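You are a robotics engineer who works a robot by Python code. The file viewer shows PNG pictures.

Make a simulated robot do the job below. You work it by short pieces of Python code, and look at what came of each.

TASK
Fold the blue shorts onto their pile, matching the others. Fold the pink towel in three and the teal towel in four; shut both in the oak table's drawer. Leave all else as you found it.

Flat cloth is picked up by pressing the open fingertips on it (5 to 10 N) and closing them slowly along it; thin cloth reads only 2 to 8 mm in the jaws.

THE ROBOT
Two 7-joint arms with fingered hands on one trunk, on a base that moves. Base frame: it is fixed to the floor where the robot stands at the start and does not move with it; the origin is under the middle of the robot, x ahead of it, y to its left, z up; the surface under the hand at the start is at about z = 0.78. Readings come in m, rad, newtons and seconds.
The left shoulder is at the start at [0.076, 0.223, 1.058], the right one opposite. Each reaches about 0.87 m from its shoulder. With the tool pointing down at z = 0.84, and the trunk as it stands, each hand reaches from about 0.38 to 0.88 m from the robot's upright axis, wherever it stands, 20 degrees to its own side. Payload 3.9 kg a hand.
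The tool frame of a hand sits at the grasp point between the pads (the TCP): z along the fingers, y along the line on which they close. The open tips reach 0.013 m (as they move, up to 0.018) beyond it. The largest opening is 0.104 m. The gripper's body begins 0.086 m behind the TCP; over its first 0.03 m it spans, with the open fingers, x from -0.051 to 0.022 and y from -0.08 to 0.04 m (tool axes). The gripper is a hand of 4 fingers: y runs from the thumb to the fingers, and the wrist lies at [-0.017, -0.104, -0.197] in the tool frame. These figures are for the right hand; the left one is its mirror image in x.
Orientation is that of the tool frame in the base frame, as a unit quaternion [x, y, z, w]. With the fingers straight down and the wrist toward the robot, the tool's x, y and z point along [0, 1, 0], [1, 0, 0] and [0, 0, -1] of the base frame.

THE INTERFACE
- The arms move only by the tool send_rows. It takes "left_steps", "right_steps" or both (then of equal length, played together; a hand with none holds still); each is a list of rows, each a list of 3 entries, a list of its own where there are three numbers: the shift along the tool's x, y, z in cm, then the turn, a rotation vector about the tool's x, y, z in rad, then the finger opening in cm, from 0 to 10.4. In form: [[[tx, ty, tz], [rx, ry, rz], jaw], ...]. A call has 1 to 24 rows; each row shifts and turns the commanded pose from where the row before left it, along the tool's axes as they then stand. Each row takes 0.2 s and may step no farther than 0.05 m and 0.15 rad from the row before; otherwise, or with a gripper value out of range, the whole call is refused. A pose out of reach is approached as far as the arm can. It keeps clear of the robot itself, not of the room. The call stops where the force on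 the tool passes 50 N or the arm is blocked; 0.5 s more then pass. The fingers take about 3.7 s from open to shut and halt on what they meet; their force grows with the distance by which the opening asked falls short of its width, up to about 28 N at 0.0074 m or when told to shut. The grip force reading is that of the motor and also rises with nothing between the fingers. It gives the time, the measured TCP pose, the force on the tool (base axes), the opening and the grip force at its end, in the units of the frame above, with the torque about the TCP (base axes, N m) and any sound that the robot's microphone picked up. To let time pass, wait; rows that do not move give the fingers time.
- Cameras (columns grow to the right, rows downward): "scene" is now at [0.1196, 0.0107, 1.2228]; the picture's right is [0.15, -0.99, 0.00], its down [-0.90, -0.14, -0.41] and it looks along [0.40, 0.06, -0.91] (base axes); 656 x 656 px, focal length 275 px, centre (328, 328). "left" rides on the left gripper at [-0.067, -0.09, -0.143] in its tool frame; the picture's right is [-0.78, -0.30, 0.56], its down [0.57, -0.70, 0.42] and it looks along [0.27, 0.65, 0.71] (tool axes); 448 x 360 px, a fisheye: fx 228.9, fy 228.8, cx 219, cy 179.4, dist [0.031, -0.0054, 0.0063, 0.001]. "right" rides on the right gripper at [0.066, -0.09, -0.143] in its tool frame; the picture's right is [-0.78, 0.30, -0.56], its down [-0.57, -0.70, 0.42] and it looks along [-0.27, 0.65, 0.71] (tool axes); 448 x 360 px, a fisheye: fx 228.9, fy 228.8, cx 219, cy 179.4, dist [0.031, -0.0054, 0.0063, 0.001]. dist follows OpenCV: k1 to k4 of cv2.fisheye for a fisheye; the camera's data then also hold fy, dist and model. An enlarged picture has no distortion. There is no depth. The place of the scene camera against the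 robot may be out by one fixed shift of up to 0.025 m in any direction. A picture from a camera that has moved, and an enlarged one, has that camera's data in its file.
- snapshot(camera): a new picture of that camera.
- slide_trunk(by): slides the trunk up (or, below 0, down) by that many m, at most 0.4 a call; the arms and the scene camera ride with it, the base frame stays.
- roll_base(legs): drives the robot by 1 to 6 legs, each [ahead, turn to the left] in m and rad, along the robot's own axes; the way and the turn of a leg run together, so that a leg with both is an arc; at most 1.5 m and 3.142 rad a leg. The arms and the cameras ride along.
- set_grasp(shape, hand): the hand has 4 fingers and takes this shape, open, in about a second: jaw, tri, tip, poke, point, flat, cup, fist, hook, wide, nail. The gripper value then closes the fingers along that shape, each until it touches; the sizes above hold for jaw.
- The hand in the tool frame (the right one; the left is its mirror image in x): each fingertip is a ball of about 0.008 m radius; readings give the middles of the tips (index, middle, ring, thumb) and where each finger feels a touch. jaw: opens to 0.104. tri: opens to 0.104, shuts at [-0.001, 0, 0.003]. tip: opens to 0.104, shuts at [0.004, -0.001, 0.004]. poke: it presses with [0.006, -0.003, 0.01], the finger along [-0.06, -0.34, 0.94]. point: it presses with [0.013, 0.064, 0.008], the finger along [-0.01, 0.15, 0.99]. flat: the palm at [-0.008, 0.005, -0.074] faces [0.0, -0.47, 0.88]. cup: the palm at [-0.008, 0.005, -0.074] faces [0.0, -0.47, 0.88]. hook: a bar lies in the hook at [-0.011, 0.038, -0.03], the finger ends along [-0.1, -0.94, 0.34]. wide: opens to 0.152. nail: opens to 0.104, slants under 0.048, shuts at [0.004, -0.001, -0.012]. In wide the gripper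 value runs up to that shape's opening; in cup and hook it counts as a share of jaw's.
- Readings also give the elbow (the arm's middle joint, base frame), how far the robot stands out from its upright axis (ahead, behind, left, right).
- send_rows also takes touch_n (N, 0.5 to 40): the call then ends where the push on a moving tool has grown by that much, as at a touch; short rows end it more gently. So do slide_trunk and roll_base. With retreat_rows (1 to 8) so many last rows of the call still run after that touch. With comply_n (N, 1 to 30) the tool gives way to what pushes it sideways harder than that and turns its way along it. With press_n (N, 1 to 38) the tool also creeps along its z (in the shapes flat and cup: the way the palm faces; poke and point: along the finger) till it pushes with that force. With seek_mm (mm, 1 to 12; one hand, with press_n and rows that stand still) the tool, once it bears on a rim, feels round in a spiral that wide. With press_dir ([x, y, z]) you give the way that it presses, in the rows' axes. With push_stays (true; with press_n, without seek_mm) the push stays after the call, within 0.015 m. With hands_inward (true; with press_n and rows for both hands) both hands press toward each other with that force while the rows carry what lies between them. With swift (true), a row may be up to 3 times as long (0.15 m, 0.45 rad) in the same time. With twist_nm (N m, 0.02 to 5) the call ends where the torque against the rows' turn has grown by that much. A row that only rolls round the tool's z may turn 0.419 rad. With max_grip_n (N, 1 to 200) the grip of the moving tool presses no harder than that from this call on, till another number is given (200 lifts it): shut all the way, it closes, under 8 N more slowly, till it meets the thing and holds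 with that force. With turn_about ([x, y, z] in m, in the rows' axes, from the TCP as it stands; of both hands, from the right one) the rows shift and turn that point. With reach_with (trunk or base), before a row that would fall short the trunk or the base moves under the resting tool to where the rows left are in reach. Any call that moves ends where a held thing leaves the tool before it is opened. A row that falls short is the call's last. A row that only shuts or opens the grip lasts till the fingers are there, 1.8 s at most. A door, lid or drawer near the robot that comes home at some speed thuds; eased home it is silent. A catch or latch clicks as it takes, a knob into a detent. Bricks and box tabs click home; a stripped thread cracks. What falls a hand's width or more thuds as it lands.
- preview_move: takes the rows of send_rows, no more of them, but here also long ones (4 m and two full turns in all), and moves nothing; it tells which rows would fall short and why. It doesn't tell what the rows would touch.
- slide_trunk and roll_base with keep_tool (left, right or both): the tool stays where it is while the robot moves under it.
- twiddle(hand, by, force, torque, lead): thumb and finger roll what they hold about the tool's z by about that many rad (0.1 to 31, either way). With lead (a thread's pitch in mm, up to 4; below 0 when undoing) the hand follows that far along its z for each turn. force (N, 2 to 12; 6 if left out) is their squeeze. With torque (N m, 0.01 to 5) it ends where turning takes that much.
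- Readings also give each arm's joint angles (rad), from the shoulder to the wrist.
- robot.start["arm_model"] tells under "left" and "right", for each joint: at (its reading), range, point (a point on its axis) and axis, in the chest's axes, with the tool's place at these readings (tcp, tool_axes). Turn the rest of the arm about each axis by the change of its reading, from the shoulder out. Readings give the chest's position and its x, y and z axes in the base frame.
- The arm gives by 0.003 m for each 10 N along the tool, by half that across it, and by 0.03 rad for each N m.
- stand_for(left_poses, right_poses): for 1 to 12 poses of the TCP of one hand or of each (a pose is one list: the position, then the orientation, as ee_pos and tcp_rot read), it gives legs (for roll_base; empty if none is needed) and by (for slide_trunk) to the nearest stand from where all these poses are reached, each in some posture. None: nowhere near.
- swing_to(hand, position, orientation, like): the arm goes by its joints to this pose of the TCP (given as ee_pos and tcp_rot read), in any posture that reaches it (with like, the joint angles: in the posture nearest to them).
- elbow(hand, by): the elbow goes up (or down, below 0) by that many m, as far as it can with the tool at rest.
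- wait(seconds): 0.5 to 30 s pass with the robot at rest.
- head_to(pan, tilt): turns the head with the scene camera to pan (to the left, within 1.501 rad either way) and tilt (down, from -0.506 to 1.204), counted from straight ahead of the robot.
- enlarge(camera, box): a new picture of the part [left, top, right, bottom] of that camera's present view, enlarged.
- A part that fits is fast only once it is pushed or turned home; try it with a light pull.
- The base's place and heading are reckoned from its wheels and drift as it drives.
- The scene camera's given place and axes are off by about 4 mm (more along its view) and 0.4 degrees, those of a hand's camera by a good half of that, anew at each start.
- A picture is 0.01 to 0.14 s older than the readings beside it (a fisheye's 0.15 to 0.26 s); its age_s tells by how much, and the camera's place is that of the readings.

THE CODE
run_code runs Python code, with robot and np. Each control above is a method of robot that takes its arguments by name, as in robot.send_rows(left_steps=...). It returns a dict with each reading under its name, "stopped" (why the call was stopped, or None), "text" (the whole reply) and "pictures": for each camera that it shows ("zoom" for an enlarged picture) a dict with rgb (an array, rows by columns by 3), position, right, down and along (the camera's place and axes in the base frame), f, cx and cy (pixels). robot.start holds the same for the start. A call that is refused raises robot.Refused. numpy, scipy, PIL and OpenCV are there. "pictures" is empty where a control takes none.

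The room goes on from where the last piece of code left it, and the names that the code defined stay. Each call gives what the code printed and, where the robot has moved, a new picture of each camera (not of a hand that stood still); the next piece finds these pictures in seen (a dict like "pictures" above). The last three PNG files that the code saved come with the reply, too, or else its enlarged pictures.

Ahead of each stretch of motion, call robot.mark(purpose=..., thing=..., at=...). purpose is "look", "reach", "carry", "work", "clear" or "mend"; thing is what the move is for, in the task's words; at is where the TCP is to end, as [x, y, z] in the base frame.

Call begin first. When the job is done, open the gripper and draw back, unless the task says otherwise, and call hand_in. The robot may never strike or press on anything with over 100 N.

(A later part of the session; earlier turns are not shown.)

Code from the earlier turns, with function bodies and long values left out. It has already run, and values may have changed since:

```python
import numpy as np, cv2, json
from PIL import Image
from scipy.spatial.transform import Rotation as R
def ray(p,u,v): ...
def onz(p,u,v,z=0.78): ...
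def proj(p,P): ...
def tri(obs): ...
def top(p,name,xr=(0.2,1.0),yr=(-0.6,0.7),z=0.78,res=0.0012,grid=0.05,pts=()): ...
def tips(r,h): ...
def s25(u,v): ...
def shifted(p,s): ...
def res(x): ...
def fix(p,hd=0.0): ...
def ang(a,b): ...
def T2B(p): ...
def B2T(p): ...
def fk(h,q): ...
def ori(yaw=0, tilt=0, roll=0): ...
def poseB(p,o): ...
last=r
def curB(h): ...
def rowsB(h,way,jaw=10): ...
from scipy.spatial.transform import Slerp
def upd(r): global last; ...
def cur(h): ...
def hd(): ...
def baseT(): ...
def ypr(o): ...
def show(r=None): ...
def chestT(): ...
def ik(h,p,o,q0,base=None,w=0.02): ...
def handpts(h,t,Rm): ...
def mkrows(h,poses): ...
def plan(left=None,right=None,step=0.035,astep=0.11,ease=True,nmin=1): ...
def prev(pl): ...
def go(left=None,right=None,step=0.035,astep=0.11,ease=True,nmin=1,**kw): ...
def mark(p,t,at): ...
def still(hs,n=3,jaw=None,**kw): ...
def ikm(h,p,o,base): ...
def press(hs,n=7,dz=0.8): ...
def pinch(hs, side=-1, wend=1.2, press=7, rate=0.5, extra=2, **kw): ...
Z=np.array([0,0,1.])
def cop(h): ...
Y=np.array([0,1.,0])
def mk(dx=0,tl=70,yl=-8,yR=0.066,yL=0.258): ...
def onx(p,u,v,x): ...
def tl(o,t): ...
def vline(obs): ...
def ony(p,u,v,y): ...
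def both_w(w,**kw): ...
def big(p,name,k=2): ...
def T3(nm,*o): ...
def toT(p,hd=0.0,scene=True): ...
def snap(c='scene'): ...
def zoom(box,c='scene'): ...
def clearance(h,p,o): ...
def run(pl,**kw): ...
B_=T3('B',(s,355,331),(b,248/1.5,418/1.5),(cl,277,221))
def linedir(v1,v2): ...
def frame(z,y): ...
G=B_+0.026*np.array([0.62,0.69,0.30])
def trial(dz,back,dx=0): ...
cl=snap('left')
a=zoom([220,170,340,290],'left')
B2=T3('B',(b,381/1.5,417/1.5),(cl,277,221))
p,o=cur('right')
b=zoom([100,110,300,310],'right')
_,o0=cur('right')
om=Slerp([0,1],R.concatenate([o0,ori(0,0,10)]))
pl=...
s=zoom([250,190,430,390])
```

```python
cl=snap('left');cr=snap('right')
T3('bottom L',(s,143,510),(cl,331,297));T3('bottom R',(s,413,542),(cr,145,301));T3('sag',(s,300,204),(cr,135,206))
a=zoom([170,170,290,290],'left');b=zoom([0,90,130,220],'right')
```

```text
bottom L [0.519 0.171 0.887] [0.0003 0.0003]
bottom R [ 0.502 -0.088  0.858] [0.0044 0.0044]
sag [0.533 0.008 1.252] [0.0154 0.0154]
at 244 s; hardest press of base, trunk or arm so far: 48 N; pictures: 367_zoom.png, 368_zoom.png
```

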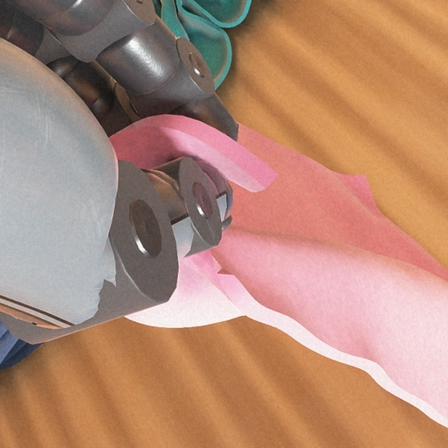

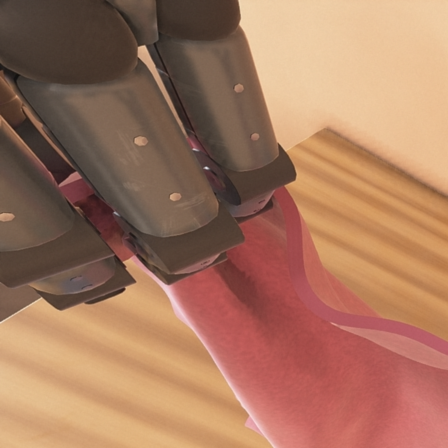

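```python
mark('mend','pink towel: take the bunched corner flat',[0.53,0.08,1.13])
pl=plan(left=[([0.505,0.105,1.21],ori(-90)),([0.51,0.075,1.145],ori(-65,0,0))],right=[([0.54,-0.06,1.30],ori(0,0,15)),([0.54,-0.045,1.32],ori(0,0,20))],step=0.025)
print(prev(pl));run(pl,quiet=True)
still(['left'],7,jaw=4.2)
pl=plan(left=[([0.50,0.12,1.18],ori(-50,0,-15),4.2),([0.51,0.17,1.17],ori(-10,0,-55),4.2)])
print(prev(pl));run(pl)
s=zoom([250,190,430,390]);Image.fromarray(s['rgb']).save('z.png')
```

```text
['every row is in reach']
['every row is in reach']
t 251.8 stopped None base [-0.03   0.03   0.969] chest z 1.4766 {}
  left [0.509 0.171 1.168] [ -9.8  -0.5 -54.9] F [ 0.2 -0.   0.2] w 0.0431 g 0.1 q [ 0.15  0.87 -0.35  1.93  1.51 -0.75  0.44] elb [0.1  0.47 1.29]
  right [ 0.541 -0.045  1.319] [ 0.  -0.2 19.7] F [-0.1  0.4 -0.4] w 0.0004 g 27.6 q [ 0.74  0.94 -0.65  2.19  0.82 -1.35  1.27] elb [ 0.24 -0.39  1.37]
   ["left joints allow a turn about the tool's z of: [2.094, -2.793]", 'hardest press of base, trunk or arm so far: 48 N', 'stops so far: 1']
at 252 s; hardest press of base, trunk or arm so far: 48 N; pictures: scene, right, left, z.png
```

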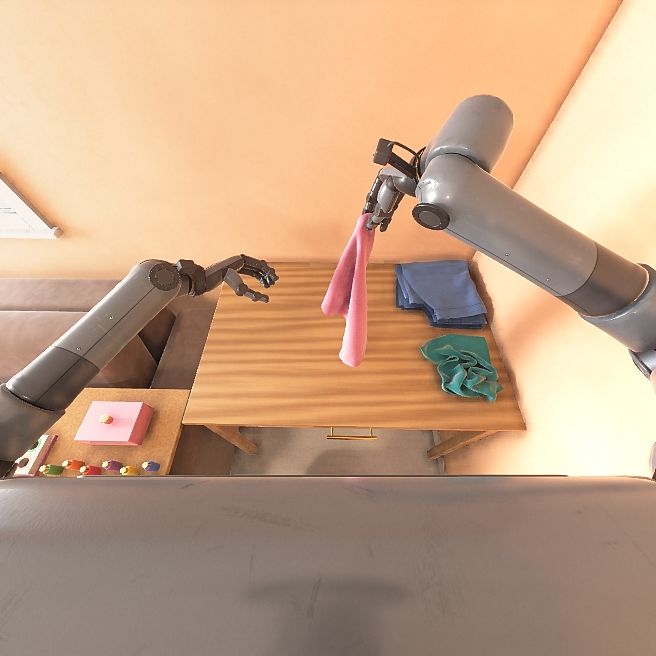

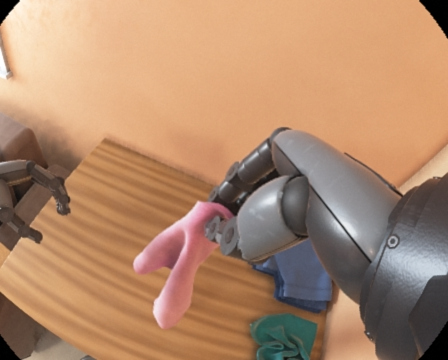

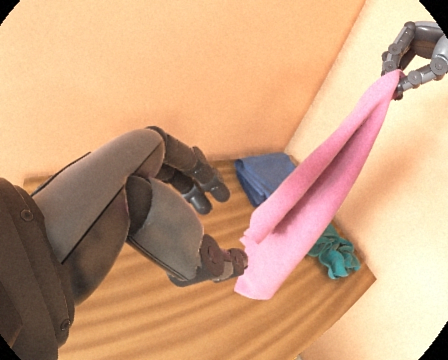

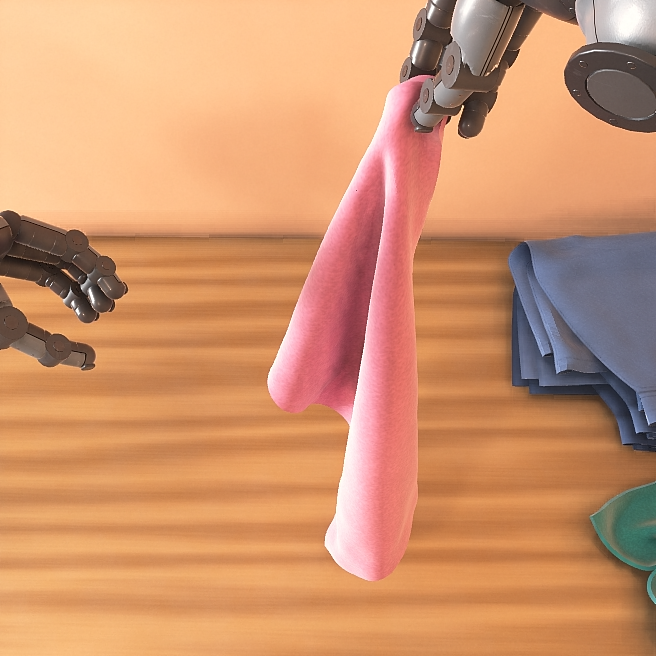

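```python
a=zoom([215,60,435,310],'left');big(a,'a.png',2);b=zoom([110,190,250,340],'right');big(b,'b.png',1.3)
```

```text
at 252 s; hardest press of base, trunk or arm so far: 48 N; pictures: a.png, b.png
```

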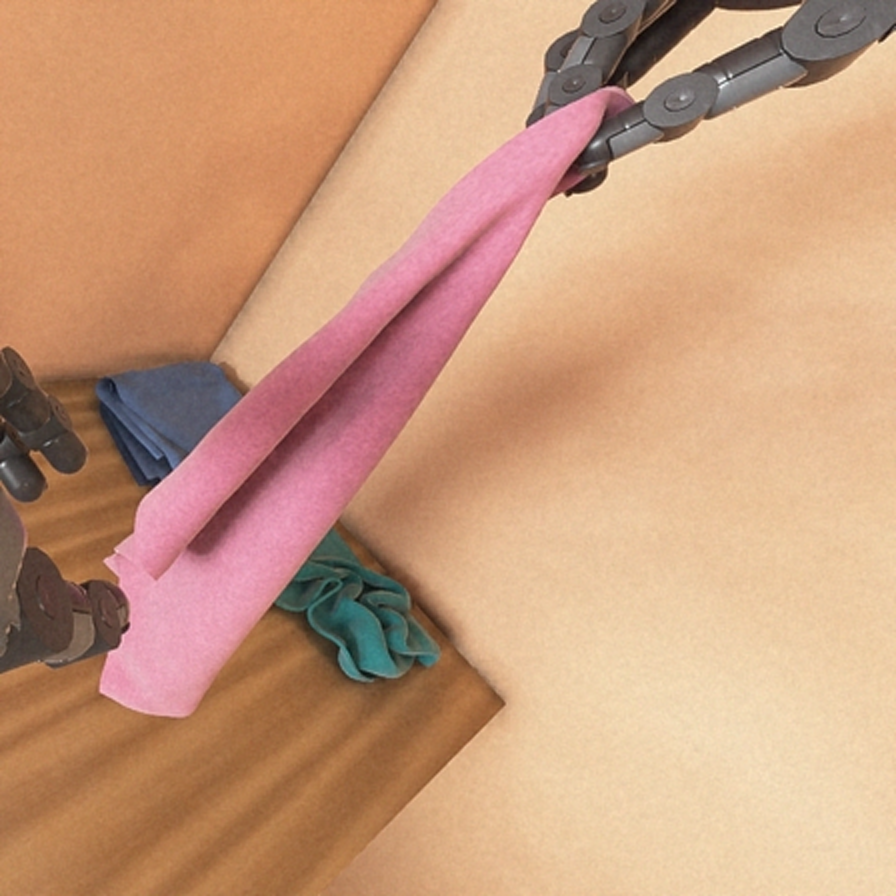

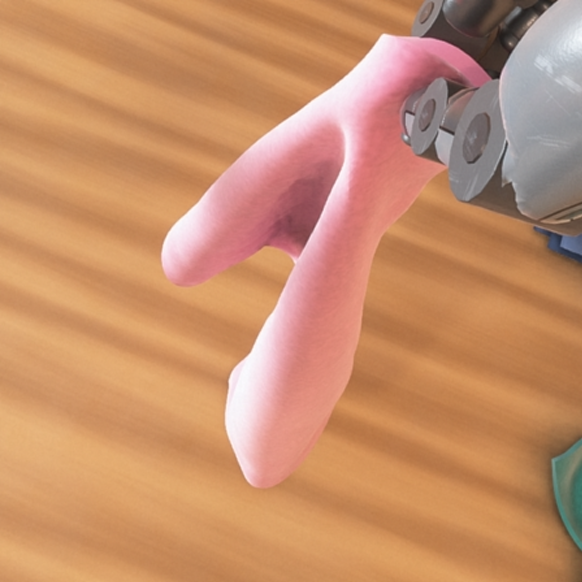

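```python
pl=plan(right=[([0.54,-0.03,1.32],ori(85,0,20))],astep=0.08)
print(prev(pl));run(pl)
robot.wait(seconds=0.8)
s=zoom([250,190,430,390]);Image.fromarray(s['rgb']).save('z.png')
a=zoom([215,60,435,310],'left');big(a,'a.png',1.5)
```

```text
['every row is in reach']
t 256.7 stopped None base [-0.03   0.03   0.969] chest z 1.4766 {}
  left [0.51  0.172 1.168] [ -9.9  -0.5 -54.7] F [0.2 0.4 0.1] w 0.0431 g 0.1 q [ 0.15  0.87 -0.35  1.92  1.51 -0.75  0.44] elb [0.1  0.47 1.29]
  right [ 0.539 -0.03   1.32 ] [84.7  0.3 20. ] F [ 0.3  0.  -0.6] w 0.0001 g 27.7 q [ 1.06  0.68 -0.58  1.43  1.8  -1.64 -0.47] elb [ 0.31 -0.31  1.41]
   ["right joints allow a turn about the tool's z of: [3.316, -0.698]", 'hardest press of base, trunk or arm so far: 48 N', 'stops so far: 1']
at 258 s; hardest press of base, trunk or arm so far: 48 N; pictures: scene, right, z.png, a.png
```

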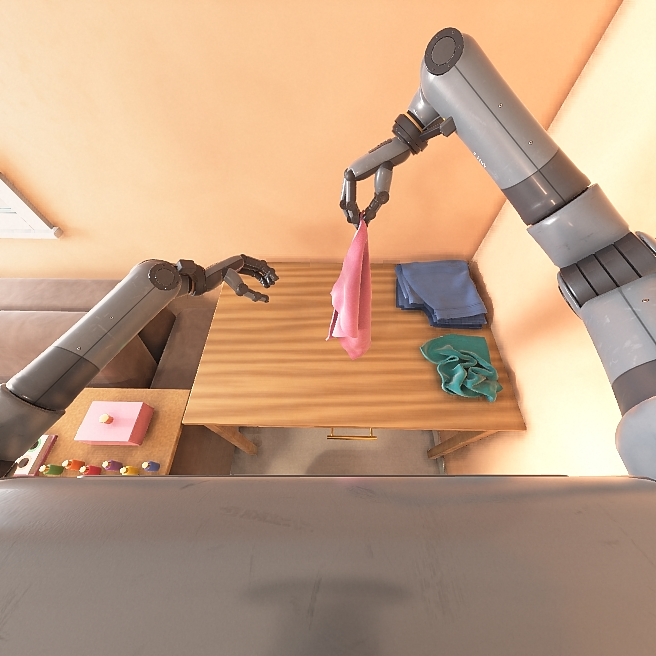

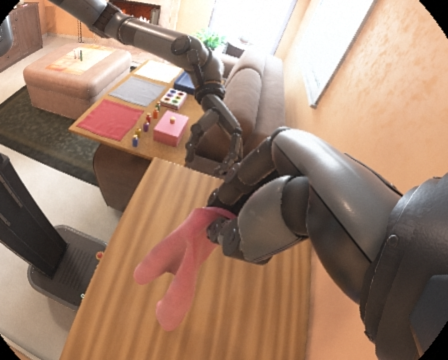

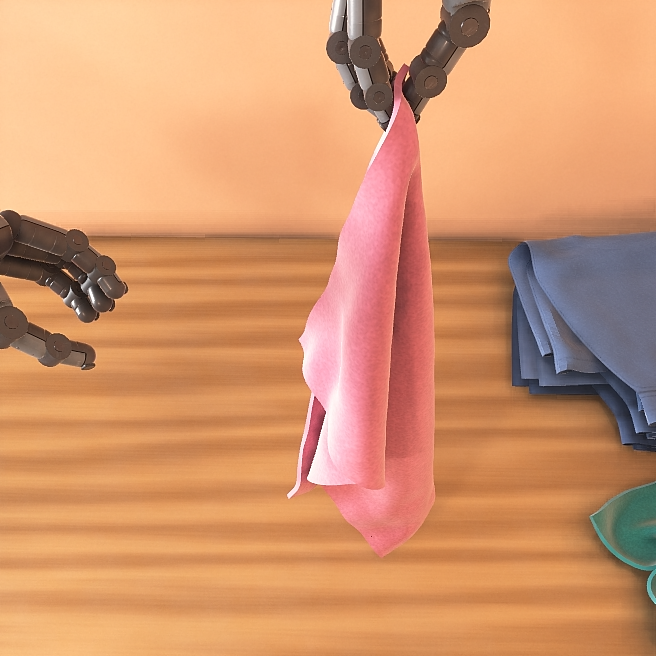

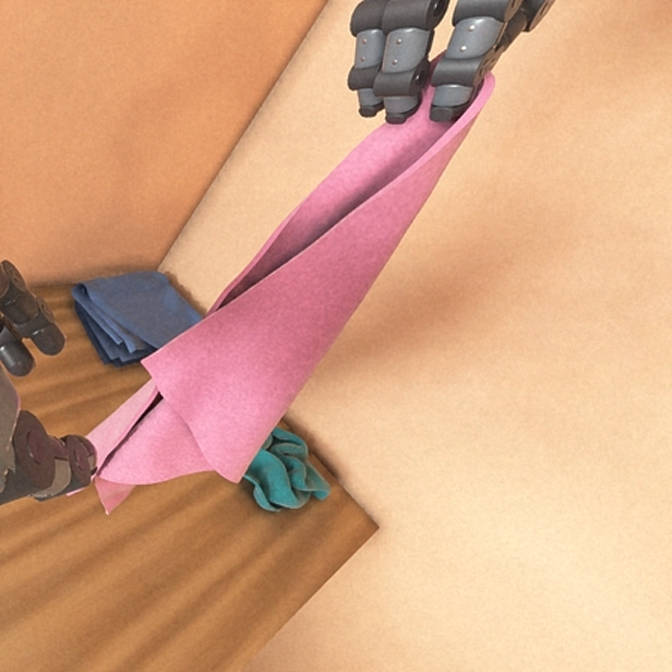

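```python
k=1.5
F_=T3('F',(s,299,340),(a,141/k,361/k))
T3('flute bottom',(s,383,486),(a,238/k,482/k))
eS,q2=linedir((s,(299,340),(330,285)),(a,(141/k,361/k),(215/k,310/k)))
eL,q1=linedir((s,(302,345),(312,392)),(a,(141/k,361/k),(185/k,420/k)))
print(eS.round(2),q2,eL.round(2),q1,np.degrees(np.arccos(eS@eL)),np.cross(eS,eL).round(2))
s2=zoom([310,270,370,350]);Image.fromarray(s2['rgb']).save('z.png')
```

```text
F [0.557 0.023 1.096] [0.0016 0.0016]
flute bottom [ 0.45  -0.042  1.046] [0.0044 0.0044]
[-0.18 -0.26  0.95] 0.7601303156525727 [-0.96 -0.19 -0.18] 0.6594102623077757 87.1131797638194 [ 0.23 -0.95 -0.21]
at 261 s; hardest press of base, trunk or arm so far: 48 N; pictures: z.png
```

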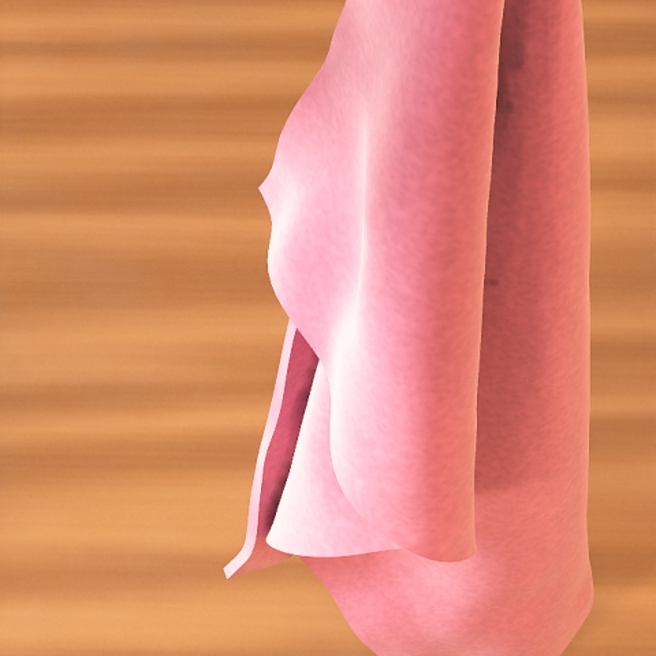

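```python
pR,oR_=cur('right')
def variant(rot,newp,slope=-0.35):
    Rz=R.from_euler('z',rot,degrees=True);newp=np.array(newp)
    Fp=newp+Rz.apply(F_-pR);oF=frame(Rz.apply([-0.98,-0.2,slope]),Rz.apply([0.23,-0.95,-0.15]))
    z_=oF.apply([0,0,1]);_,ol=cur('left');om=Slerp([0,1],R.concatenate([ol,oF]))
    pl=plan(right=[(newp,Rz*oR_),(None,None),(None,None)],left=[(Fp-z_*0.10+Y*0.02,om(0.8)),(Fp-z_*0.04,oF),(Fp+z_*0.02,oF)])
    return [x[:130] for x in prev(pl)],Fp.round(2)
for rot,p in ((40,[0.47,-0.03,1.32]),(55,[0.47,-0.06,1.32]),(70,[0.45,-0.08,1.32]),(60,[0.5,-0.1,1.30])): print(rot,p,variant(rot,p))
```

```text
40 [0.47, -0.03, 1.32] (['every row is in reach'], array([0.45, 0.02, 1.1 ]))
55 [0.47, -0.06, 1.32] (['every row is in reach'], array([ 0.44, -0.02,  1.1 ]))
70 [0.45, -0.08, 1.32] (['every row is in reach'], array([ 0.41, -0.05,  1.1 ]))
60 [0.5, -0.1, 1.3] (['every row is in reach'], array([ 0.46, -0.06,  1.08]))
at 261 s; hardest press of base, trunk or arm so far: 48 N; pictures: scene
```

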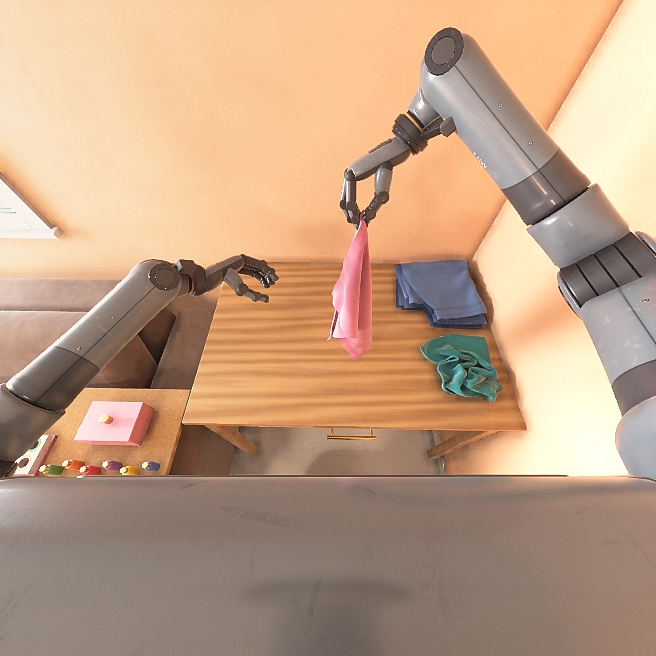

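```python
Rz=R.from_euler('z',55,degrees=True);newp=np.array([0.48,-0.05,1.32])
Fp=newp+Rz.apply(F_-pR);oF=frame(Rz.apply([-0.98,-0.2,-0.35]),Rz.apply([0.23,-0.95,-0.15]));z_=oF.apply([0,0,1])
mark('reach','pink towel, left corner',Fp)
go(right=[(newp,Rz*oR_)],left=[(Fp-z_*0.07+Z*0.012,oF,4.2)],astep=0.08)
robot.wait(seconds=1.0)
s=zoom([280,240,400,380]);Image.fromarray(s['rgb']).save('z.png')
a=zoom([170,110,370,310],'left');big(a,'a.png',1.5)
```

```text
t 263.6 stopped None base [-0.03   0.03   0.969] chest z 1.4766 {}
  left [0.473 0.056 1.131] [-20.5  -8.7 -70.6] F [0.3 0.2 0.7] w 0.0431 g 0.1 q [ 0.24  0.63 -0.5   1.76  1.67 -0.83  0.38] elb [0.13 0.41 1.25]
  right [ 0.481 -0.05   1.321] [139.9   0.2  19.7] F [ 0.4 -0.1 -0.2] w 0.0001 g 28.2 q [ 1.43  0.7  -1.11  1.31  2.24 -1.93 -1.25] elb [ 0.34 -0.28  1.5 ]
   ["left joints allow a turn about the tool's z of: [1.571, -2.793]", "right joints allow a turn about the tool's z of: [4.538, -0.524]", 'hardest press of base, trunk or arm so far: 48 N', 'stops so far: 1']
at 265 s; hardest press of base, trunk or arm so far: 48 N; pictures: scene, right, left, z.png, a.png
```

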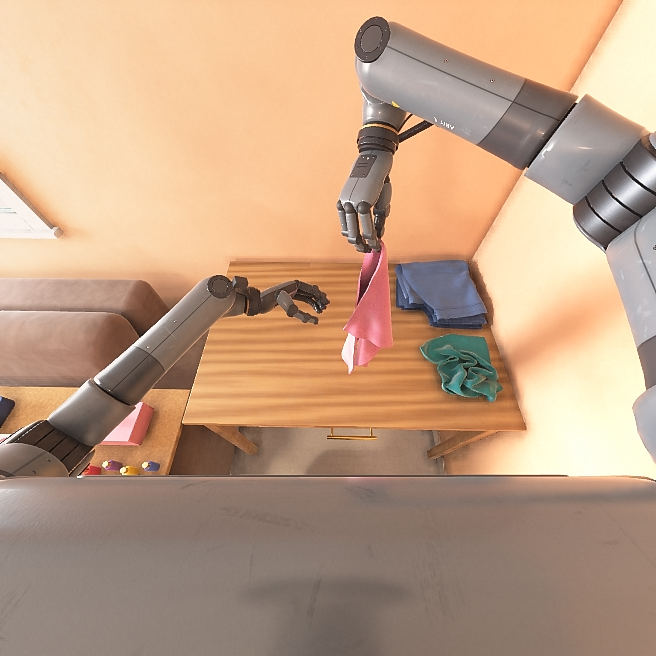

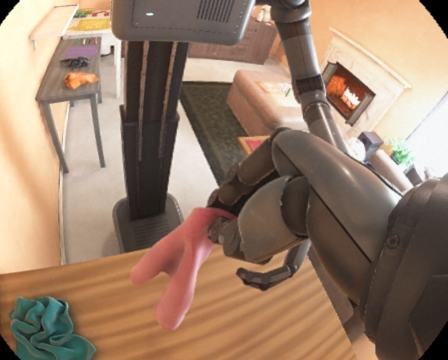

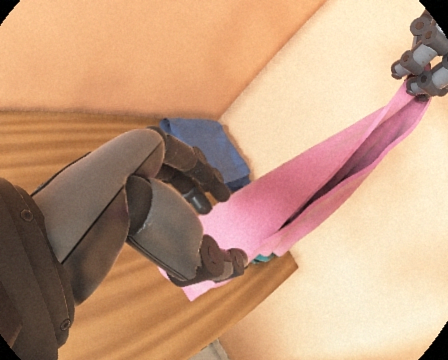

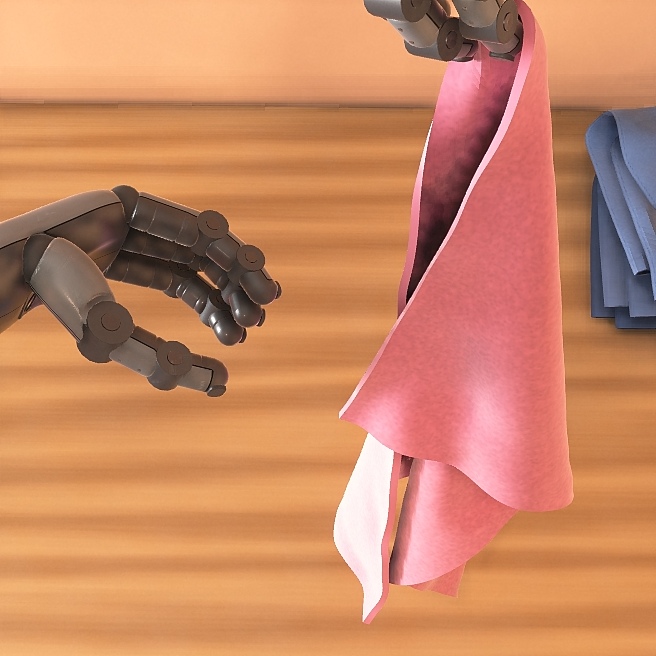

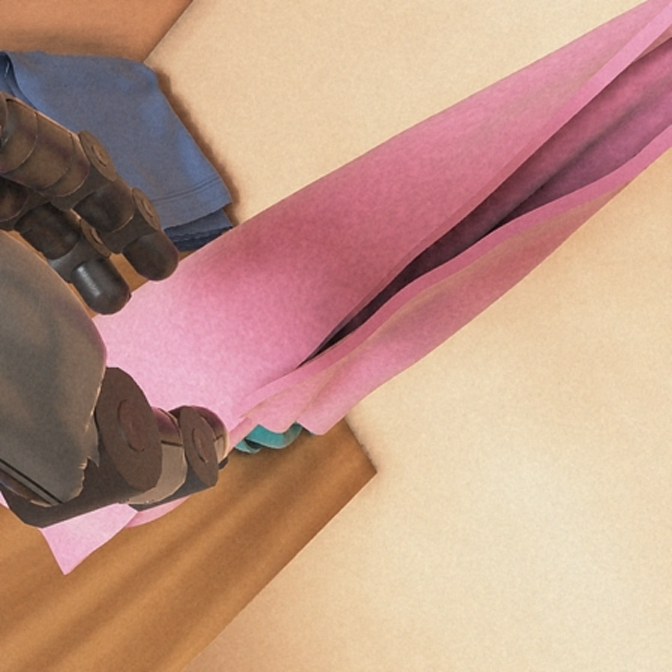

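```python
p,o=cur('left')
F2=T3('F',(s,340,416),(a,243/k,408/k));print('F tool',o.inv().apply(F2-p).round(3),o.inv().apply(Fp-p).round(3))
def match(p1,uv,p2,poly):
    poly=np.array(poly,float);t=np.linspace(0,len(poly)-1,200);Q=np.c_[np.interp(t,range(len(poly)),poly[:,0]),np.interp(t,range(len(poly)),poly[:,1])]
    r_=[tri([(p1,*uv),(p2,*q)]) for q in Q];i=int(np.argmin([x[1][0] for x in r_]));return r_[i][0],r_[i][1][0]
oth=np.array([(640,40),(520,160),(400,270),(330,340),(295,375)])/k
for uv in ((412,230),(402,300),(398,470),(388,560)):
    X_,e=match(s,uv,a,oth);print('other',X_.round(3),round(e,4),o.inv().apply(X_-p).round(3))
sh=np.array([(660,150),(520,225),(410,290),(330,360),(265,392),(243,408)])/k
for uv in ((470,195),(400,322),(370,368)):
    X_,e=match(s,uv,a,sh);print('short',X_.round(3),round(e,4),o.inv().apply(X_-p).round(3))
a2=zoom([225,215,305,285],'left');big(a2,'a.png',1.5)
```

```text
F [ 0.444 -0.004  1.102] [0.0022 0.0022]
F tool [ 0.006 -0.001  0.072] [0.011 0.002 0.074]
other [ 0.466 -0.031  1.223] 0.0001 [-0.117  0.009  0.048]
other [ 0.459 -0.03   1.183] 0.0002 [-0.078  0.009  0.063]
other [ 0.433 -0.039  1.096] 0.013 [-0.     0.001  0.108]
other [ 0.414 -0.04   1.082] 0.0352 [ 0.013 -0.014  0.121]
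short [ 0.451 -0.051  1.253] 0.0055 [-0.152 -0.001  0.061]
short [ 0.449 -0.029  1.179] 0.0001 [-0.075 -0.     0.067]
short [ 0.444 -0.017  1.149] 0.0001 [-0.042 -0.004  0.068]
at 267 s; hardest press of base, trunk or arm so far: 48 N; pictures: a.png
```

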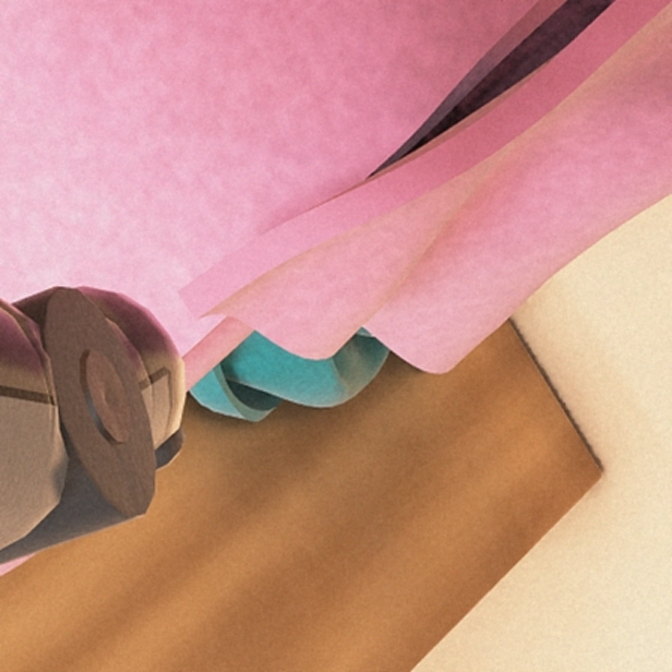

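```python
go(left=[(p+o.apply([-0.011,-0.004,0.045]),o,2.8),(p+o.apply([-0.011,-0.004,0.089]),o,2.8)],step=0.015,quiet=True)
a0=zoom([170,140,320,290],'left');s0_=zoom([290,260,400,370])
```

```text
at 269 s; hardest press of base, trunk or arm so far: 48 N; pictures: scene, left, 402_zoom.png, 403_zoom.png
```

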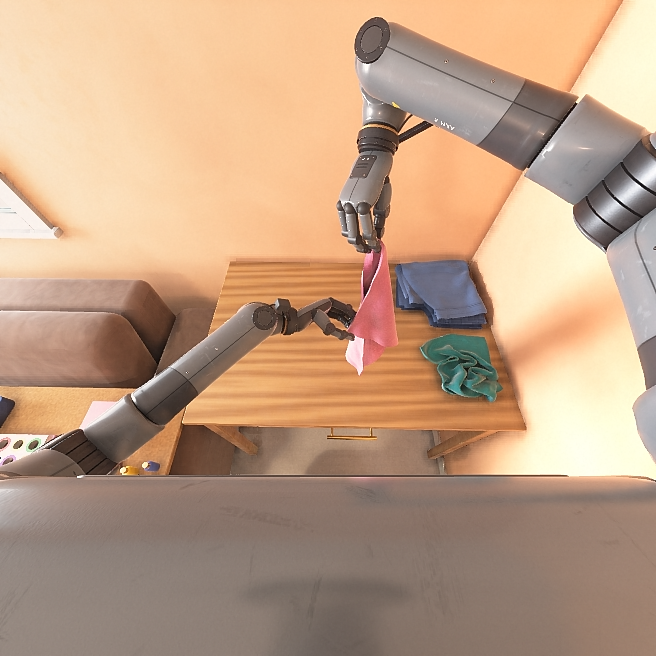

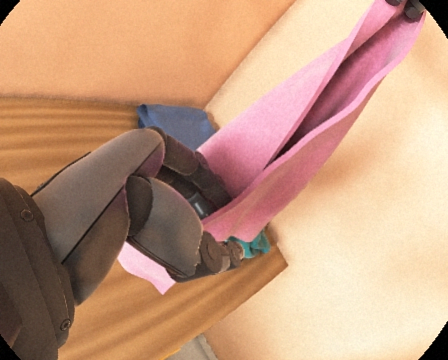

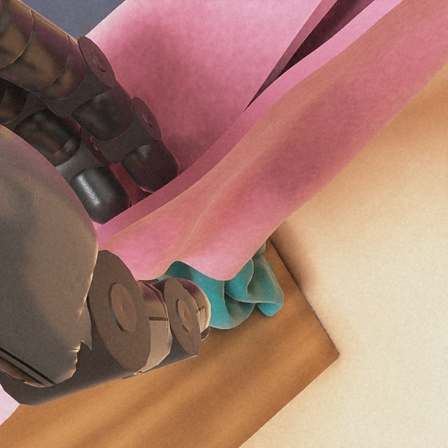

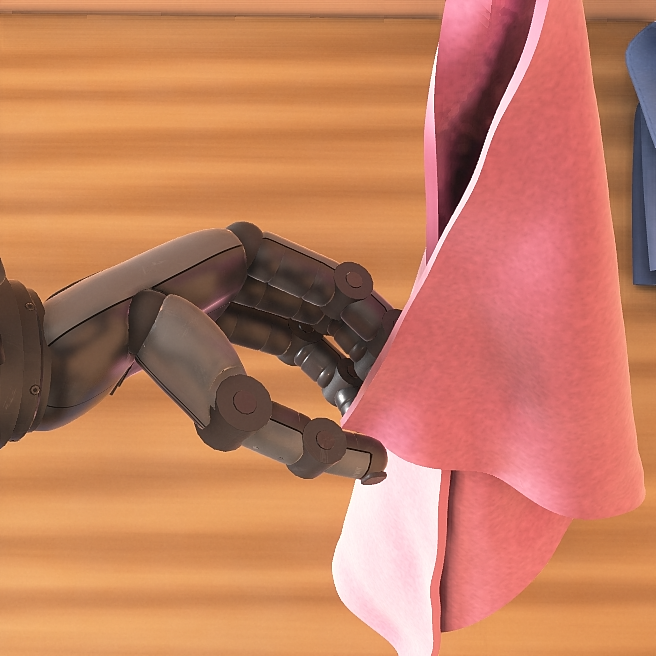

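```python
mark('work','pink towel: pinch the left corner',Fp)
go(left=[(p+o.apply([-0.013,-0.002,0.095]),o,0.0)],nmin=6,ease=False,quiet=True);still(['left'],3);show()
a0=zoom([170,140,320,290],'left');s0_=zoom([290,260,400,370])
```

```text
t 273.0 stopped None base [-0.03   0.03   0.969] chest z 1.4766 {}
  left [ 0.436 -0.029  1.112] [-20.4  -8.8 -70.6] F [0.1 0.3 0.7] w 0.0041 g 28.2 q [ 0.22  0.52 -0.68  1.82  1.41 -0.67  0.54] elb [0.12 0.38 1.23]
  right [ 0.48 -0.05  1.32] [139.8   0.2  19.7] F [ 0.5 -0.2 -0.3] w 0.0 g 28.1 q [ 1.43  0.71 -1.11  1.32  2.24 -1.92 -1.25] elb [ 0.34 -0.28  1.5 ]
   ["left joints allow a turn about the tool's z of: [1.745, -2.967]", 'hardest press of base, trunk or arm so far: 48 N', 'stops so far: 1']
at 273 s; hardest press of base, trunk or arm so far: 48 N; pictures: scene, left, 408_zoom.png, 409_zoom.png
```

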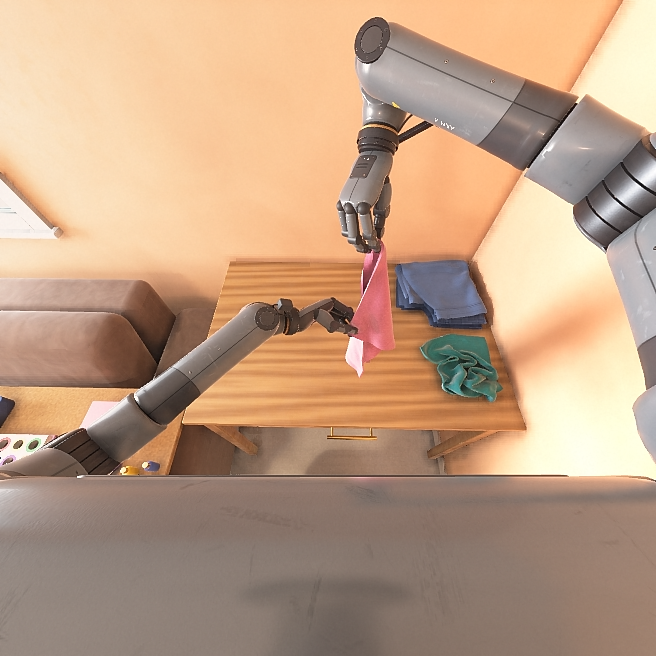

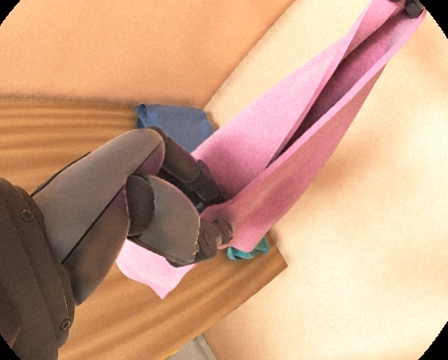

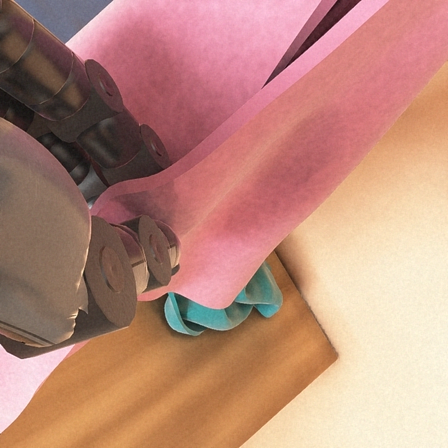

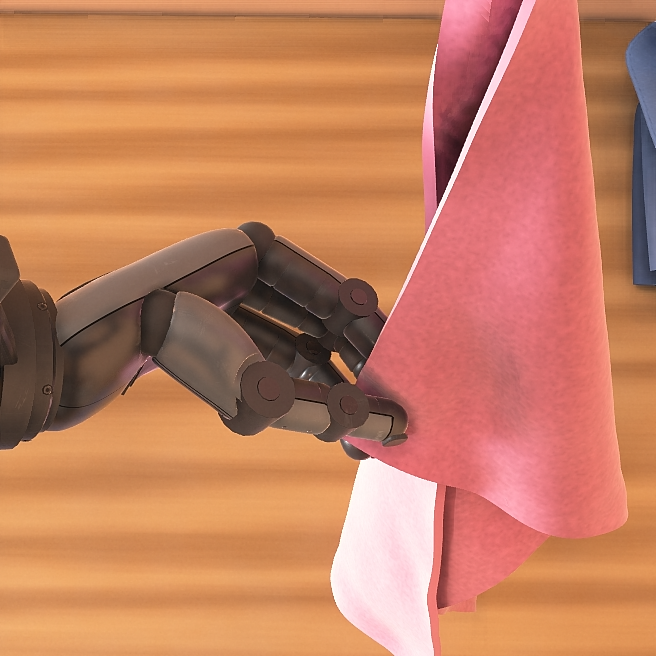

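```python
mark('work','pink towel: spread it between the hands',[0.48,0.0,1.28])
_,ol=cur('left');_,orr=cur('right')
omL=Slerp([0,1],R.concatenate([ol,ori(0,0,-3)]))
pl=plan(left=[([0.44,0.05,1.14],omL(0.25)),([0.47,0.15,1.20],omL(0.65)),([0.48,0.205,1.28],omL(1))],
        right=[([0.48,-0.04,1.305],ori(90,0,17)),([0.48,-0.02,1.29],ori(38,0,12)),([0.48,0.0,1.28],ori(0,0,6))],step=0.025,astep=0.10)
print(prev(pl),max(np.linalg.norm(a_[0]-b_[0]) for a_,b_ in zip(pl['left'],pl['right'])));run(pl)
robot.wait(seconds=0.6)
s=zoom([190,190,410,410]);Image.fromarray(s['rgb']).save('z.png')
```

```text
['every row is in reach'] 0.2121279990034884
t 279.6 stopped None base [-0.03   0.03   0.969] chest z 1.4768 {}
  left [0.481 0.206 1.279] [-0.   0.2 -3. ] F [ 0.3  0.3 -0.6] w 0.0037 g 27.5 q [ 0.49  1.09 -0.55  2.39  0.7  -1.48  1.11] elb [0.17 0.49 1.37]
  right [ 0.481 -0.     1.28 ] [-0.1 -0.1  5.9] F [-0.1  0.1  0. ] w 0.0 g 27.9 q [ 1.35  1.09 -1.41  2.33  0.81 -1.31  1.72] elb [ 0.28 -0.37  1.5 ]
   ["left joints allow a turn about the tool's z of: [4.189, -1.745]", "right joints allow a turn about the tool's z of: [1.396, -4.363]", 'hardest press of base, trunk or arm so far: 48 N', 'stops so far: 1']
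at 280 s; hardest press of base, trunk or arm so far: 48 N; pictures: scene, right, left, z.png
```

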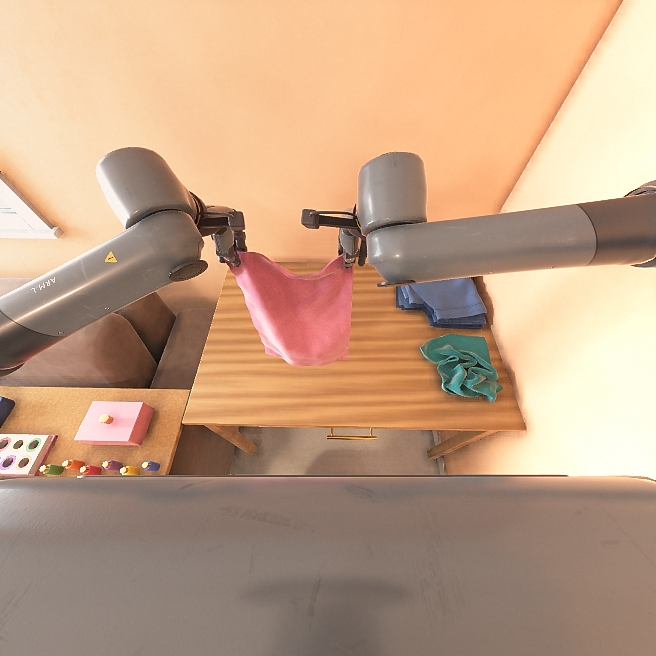

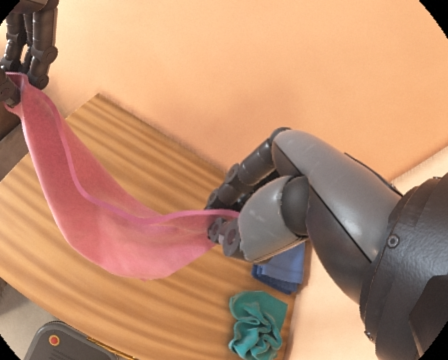

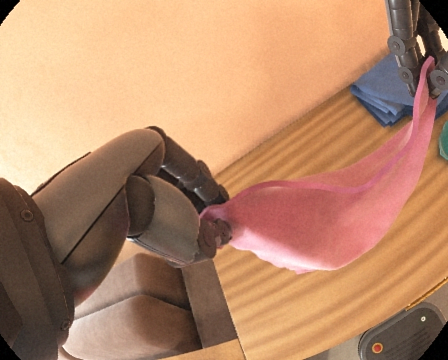

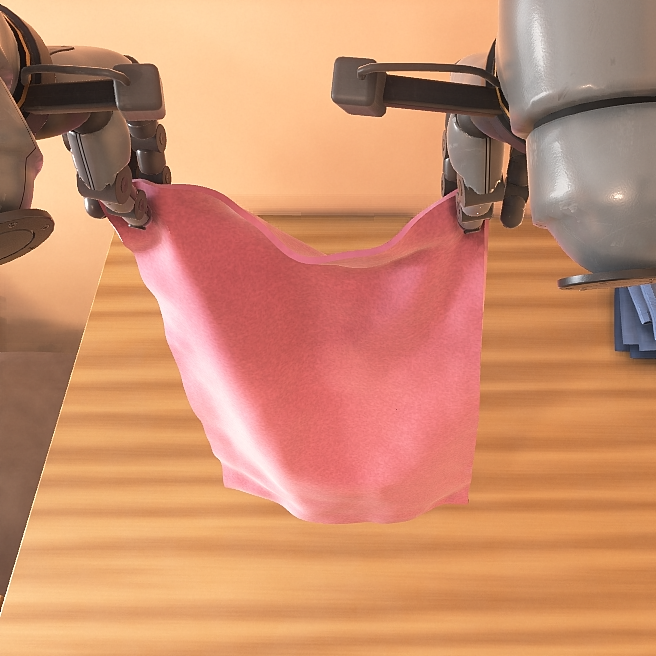

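```python
mark('carry','pink towel to the table edge',[0.24,0.13,1.16])
WL=np.array([0,0.226,0])
def tw(w,rl=-3,rr=6,**kw): return go(left=[(np.array(p)+WL,ori(0,t,rl)) for p,t in w],right=[(p,ori(0,t,rr)) for p,t in w],**kw)
tw([([0.48,0.12,1.265],0)],step=0.025)
show(robot.roll_base(legs=[[-0.16,0]]))
w=[([0.24,0.125,1.22],0),([0.235,0.125,1.16],0),([0.30,0.125,1.13],0),([0.36,0.125,1.07],5)]
print(prev(plan(left=[(np.array(p)+WL,ori(0,t,-3)) for p,t in w],right=[(p,ori(0,t,6)) for p,t in w])))
s=zoom([150,190,370,410]);Image.fromarray(s['rgb']).save('z.png')
```

```text
t 282.4 stopped None base [-0.03   0.03   0.969] chest z 1.4769 {}
  left [0.48  0.346 1.264] [-0.   0.2 -3. ] F [ 0.2  0.1 -0.3] w 0.0036 g 28.6 q [ 0.02  1.32 -0.09  2.3   0.92 -1.17  0.81] elb [0.07 0.53 1.41]
  right [0.479 0.12  1.265] [-0.   0.   6.1] F [-0.4  0.4  0.2] w 0.0 g 28.0 q [ 1.45  0.67 -1.46  2.07  0.8  -1.42  1.86] elb [ 0.34 -0.27  1.49]
   ["left joints allow a turn about the tool's z of: [3.84, -2.094]", "right joints allow a turn about the tool's z of: [1.396, -4.363]", 'hardest press of base, trunk or arm so far: 48 N', 'stops so far: 1']
t 284.5 stopped None base [-0.189  0.025  0.682] chest z 1.4771 {}
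  left [0.318 0.344 1.265] [-0.  -0.1 -3.1] F [ 0.5 -0.1 -0.3] w 0.0036 g 28.4 q [ 0.03  1.33 -0.1   2.3   0.93 -1.17  0.81] elb [-0.09  0.53  1.4 ]
  right [0.317 0.118 1.265] [-0.   0.2  6.1] F [ 0.2  0.3 -0.1] w 0.0 g 28.2 q [ 1.45  0.67 -1.46  2.07  0.8  -1.42  1.85] elb [ 0.18 -0.27  1.49]
   ['hardest press of base, trunk or arm so far: 48 N', 'stops so far: 1']
['every row is in reach']
at 285 s; hardest press of base, trunk or arm so far: 48 N; pictures: scene, right, left, z.png
```

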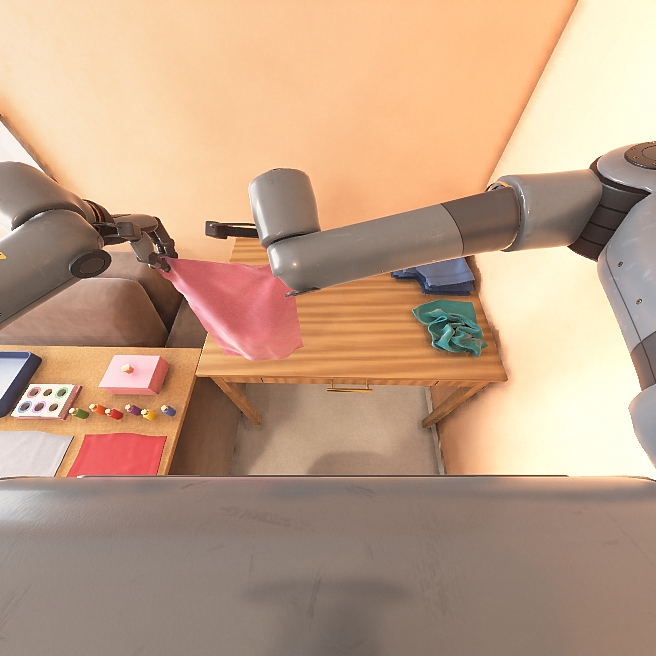

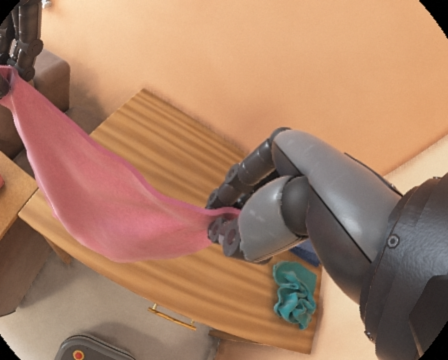

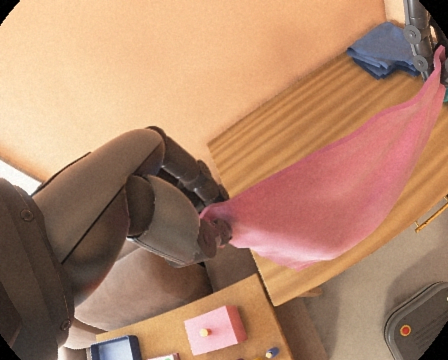

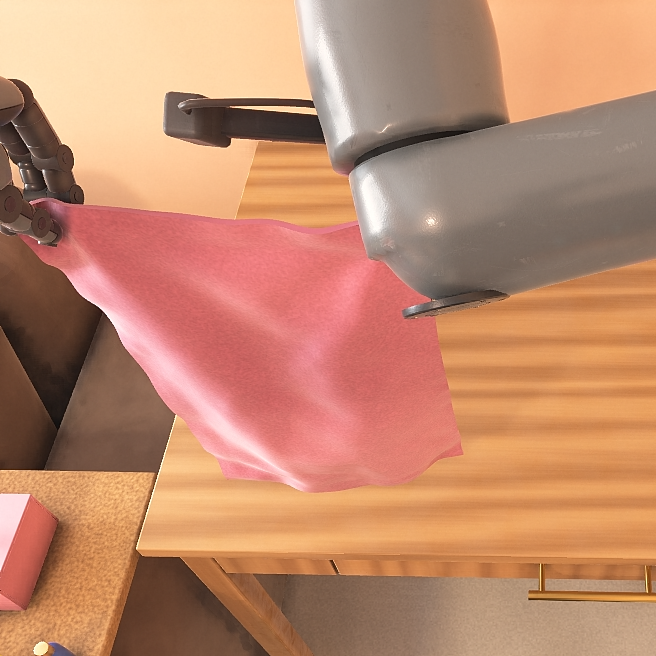

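```python
for uv in ((224,478),(310,492),(463,455)): print(onz(s,*uv,0.855).round(3))
print('edge',onz(s,300,556).round(3),onz(s,600,560).round(3),onz(s,137,549).round(3))
```

```text
[0.356 0.365 0.855]
[0.34  0.268 0.855]
[0.388 0.104 0.855]
edge [0.297 0.289 0.78 ] [ 0.296 -0.051  0.78 ] [0.303 0.476 0.78 ]
at 285 s; hardest press of base, trunk or arm so far: 48 N; pictures: none, as the robot has not moved
```

```python
WL=np.array([0,0.229,0])
w=[([0.215,0.122,1.225],0),([0.205,0.122,1.175],0),([0.225,0.122,1.145],0),([0.285,0.122,1.145],0),([0.33,0.122,1.11],5)]
pl=plan(left=[(np.array(p)+WL,ori(0,t,-3)) for p,t in w],right=[(p,ori(0,t,6)) for p,t in w],step=0.02)
print(prev(pl));run(pl)
s=zoom([170,250,370,450]);Image.fromarray(s['rgb']).save('z.png')
```

```text
['every row is in reach']
t 293.2 stopped None base [-0.189  0.025  0.682] chest z 1.4774 {}
  left [0.33 0.35 1.11] [-0.1  5.1 -3.2] F [ 0.2 -0.3 -0.6] w 0.0036 g 27.8 q [ 0.21  1.44 -0.84  2.06  0.34 -0.62  1.28] elb [-0.08  0.53  1.43]
  right [0.33  0.122 1.11 ] [0.1 4.7 5.9] F [-0.6  0.6  0.1] w 0.0 g 28.0 q [ 1.28  0.51 -1.76  1.82  0.41 -1.23  2.04] elb [ 0.18 -0.24  1.42]
   ["left joints allow a turn about the tool's z of: [0.524, -2.094]", "right joints allow a turn about the tool's z of: [1.571, -3.84]", 'hardest press of base, trunk or arm so far: 48 N', 'stops so far: 1']
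at 293 s; hardest press of base, trunk or arm so far: 48 N; pictures: scene, right, left, z.png
```

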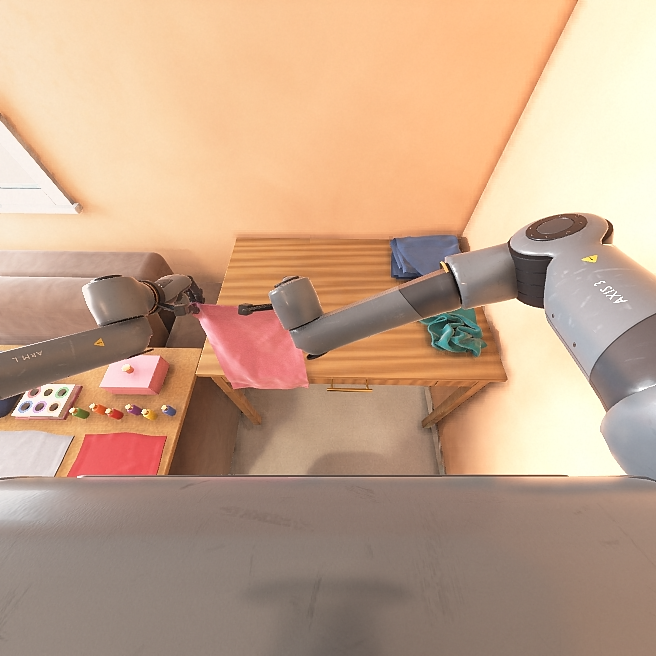

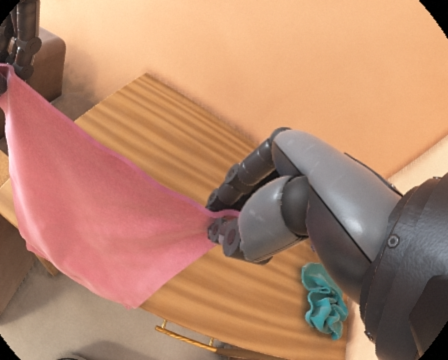

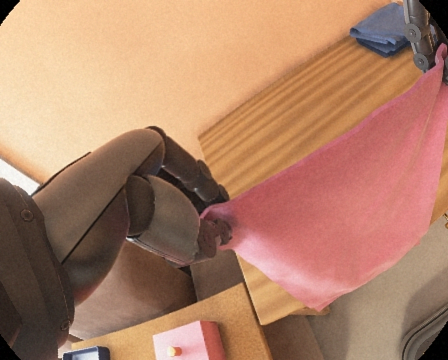

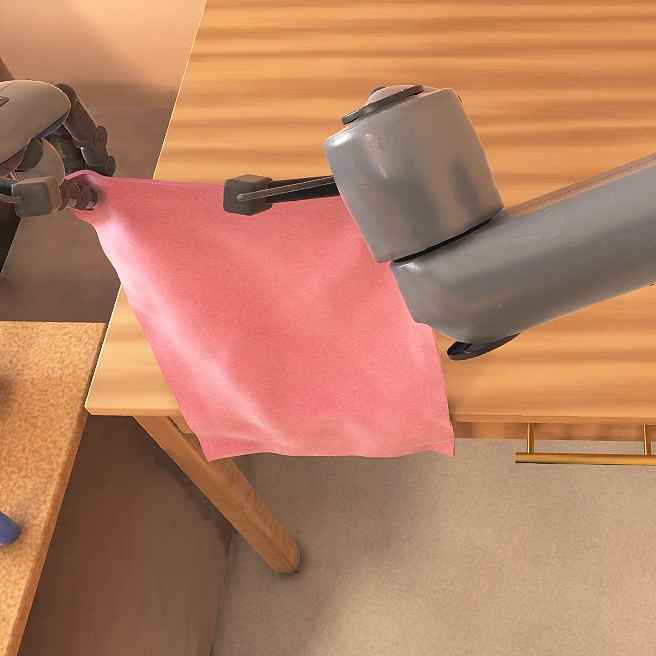

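```python
mark('work','pink towel: lay it down and fold the first third',[0.42,0.122,0.82])
tw([([0.42,0.122,1.113],10)],step=0.02,quiet=True)
show(robot.slide_trunk(by=-0.19,keep_tool='both'))
tw([([0.47,0.122,1.03],15),([0.525,0.122,0.945],22),([0.54,0.122,0.905],28)],step=0.02)
s=zoom([170,230,390,450]);Image.fromarray(s['rgb']).save('z.png')
top(s,'t0.png',xr=(0.18,0.7),yr=(0.0,0.5),z=0.784,res=0.001)
```

```text
t 298.4 stopped None base [-0.189  0.025  0.682] chest z 1.289 {}
  left [0.421 0.351 1.113] [ 0.2  9.7 -2.8] F [ 0.4 -0.6 -0.6] w 0.0031 g 28.8 q [ 0.68  1.57 -0.79  2.08  0.92 -0.81  1.  ] elb [-0.03  0.53  1.31]
  right [0.421 0.122 1.113] [ 0.2 10.   6. ] F [0.3 1.1 0. ] w 0.0 g 28.1 q [ 1.57  0.64 -1.54  1.82  0.74 -1.24  1.78] elb [ 0.18 -0.25  1.33]
   ['hardest press of base, trunk or arm so far: 48 N', 'stops so far: 1']
t 301.8 stopped None base [-0.189  0.025  0.682] chest z 1.2868 {}
  left [0.539 0.35  0.904] [-0.1 28.2 -3.2] F [ 0.5 -0.3 -0.5] w 0.0023 g 27.7 q [ 0.44  0.74 -0.65  1.21 -0.1  -0.27  1.15] elb [0.02 0.42 1.1 ]
  right [0.541 0.121 0.905] [-0.1 28.2  6. ] F [-0.2  0.6  0.2] w 0.0 g 28.0 q [ 1.22  0.19 -1.84  0.89  0.02 -0.8   2.17] elb [ 0.16 -0.16  1.18]
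   ["left joints allow a turn about the tool's z of: [1.222, -2.269]", "right joints allow a turn about the tool's z of: [0.698, -0.698]", 'hardest press of base, trunk or arm so far: 48 N', 'stops so far: 1']
at 302 s; hardest press of base, trunk or arm so far: 48 N; pictures: scene, right, left, z.png, t0.png
```

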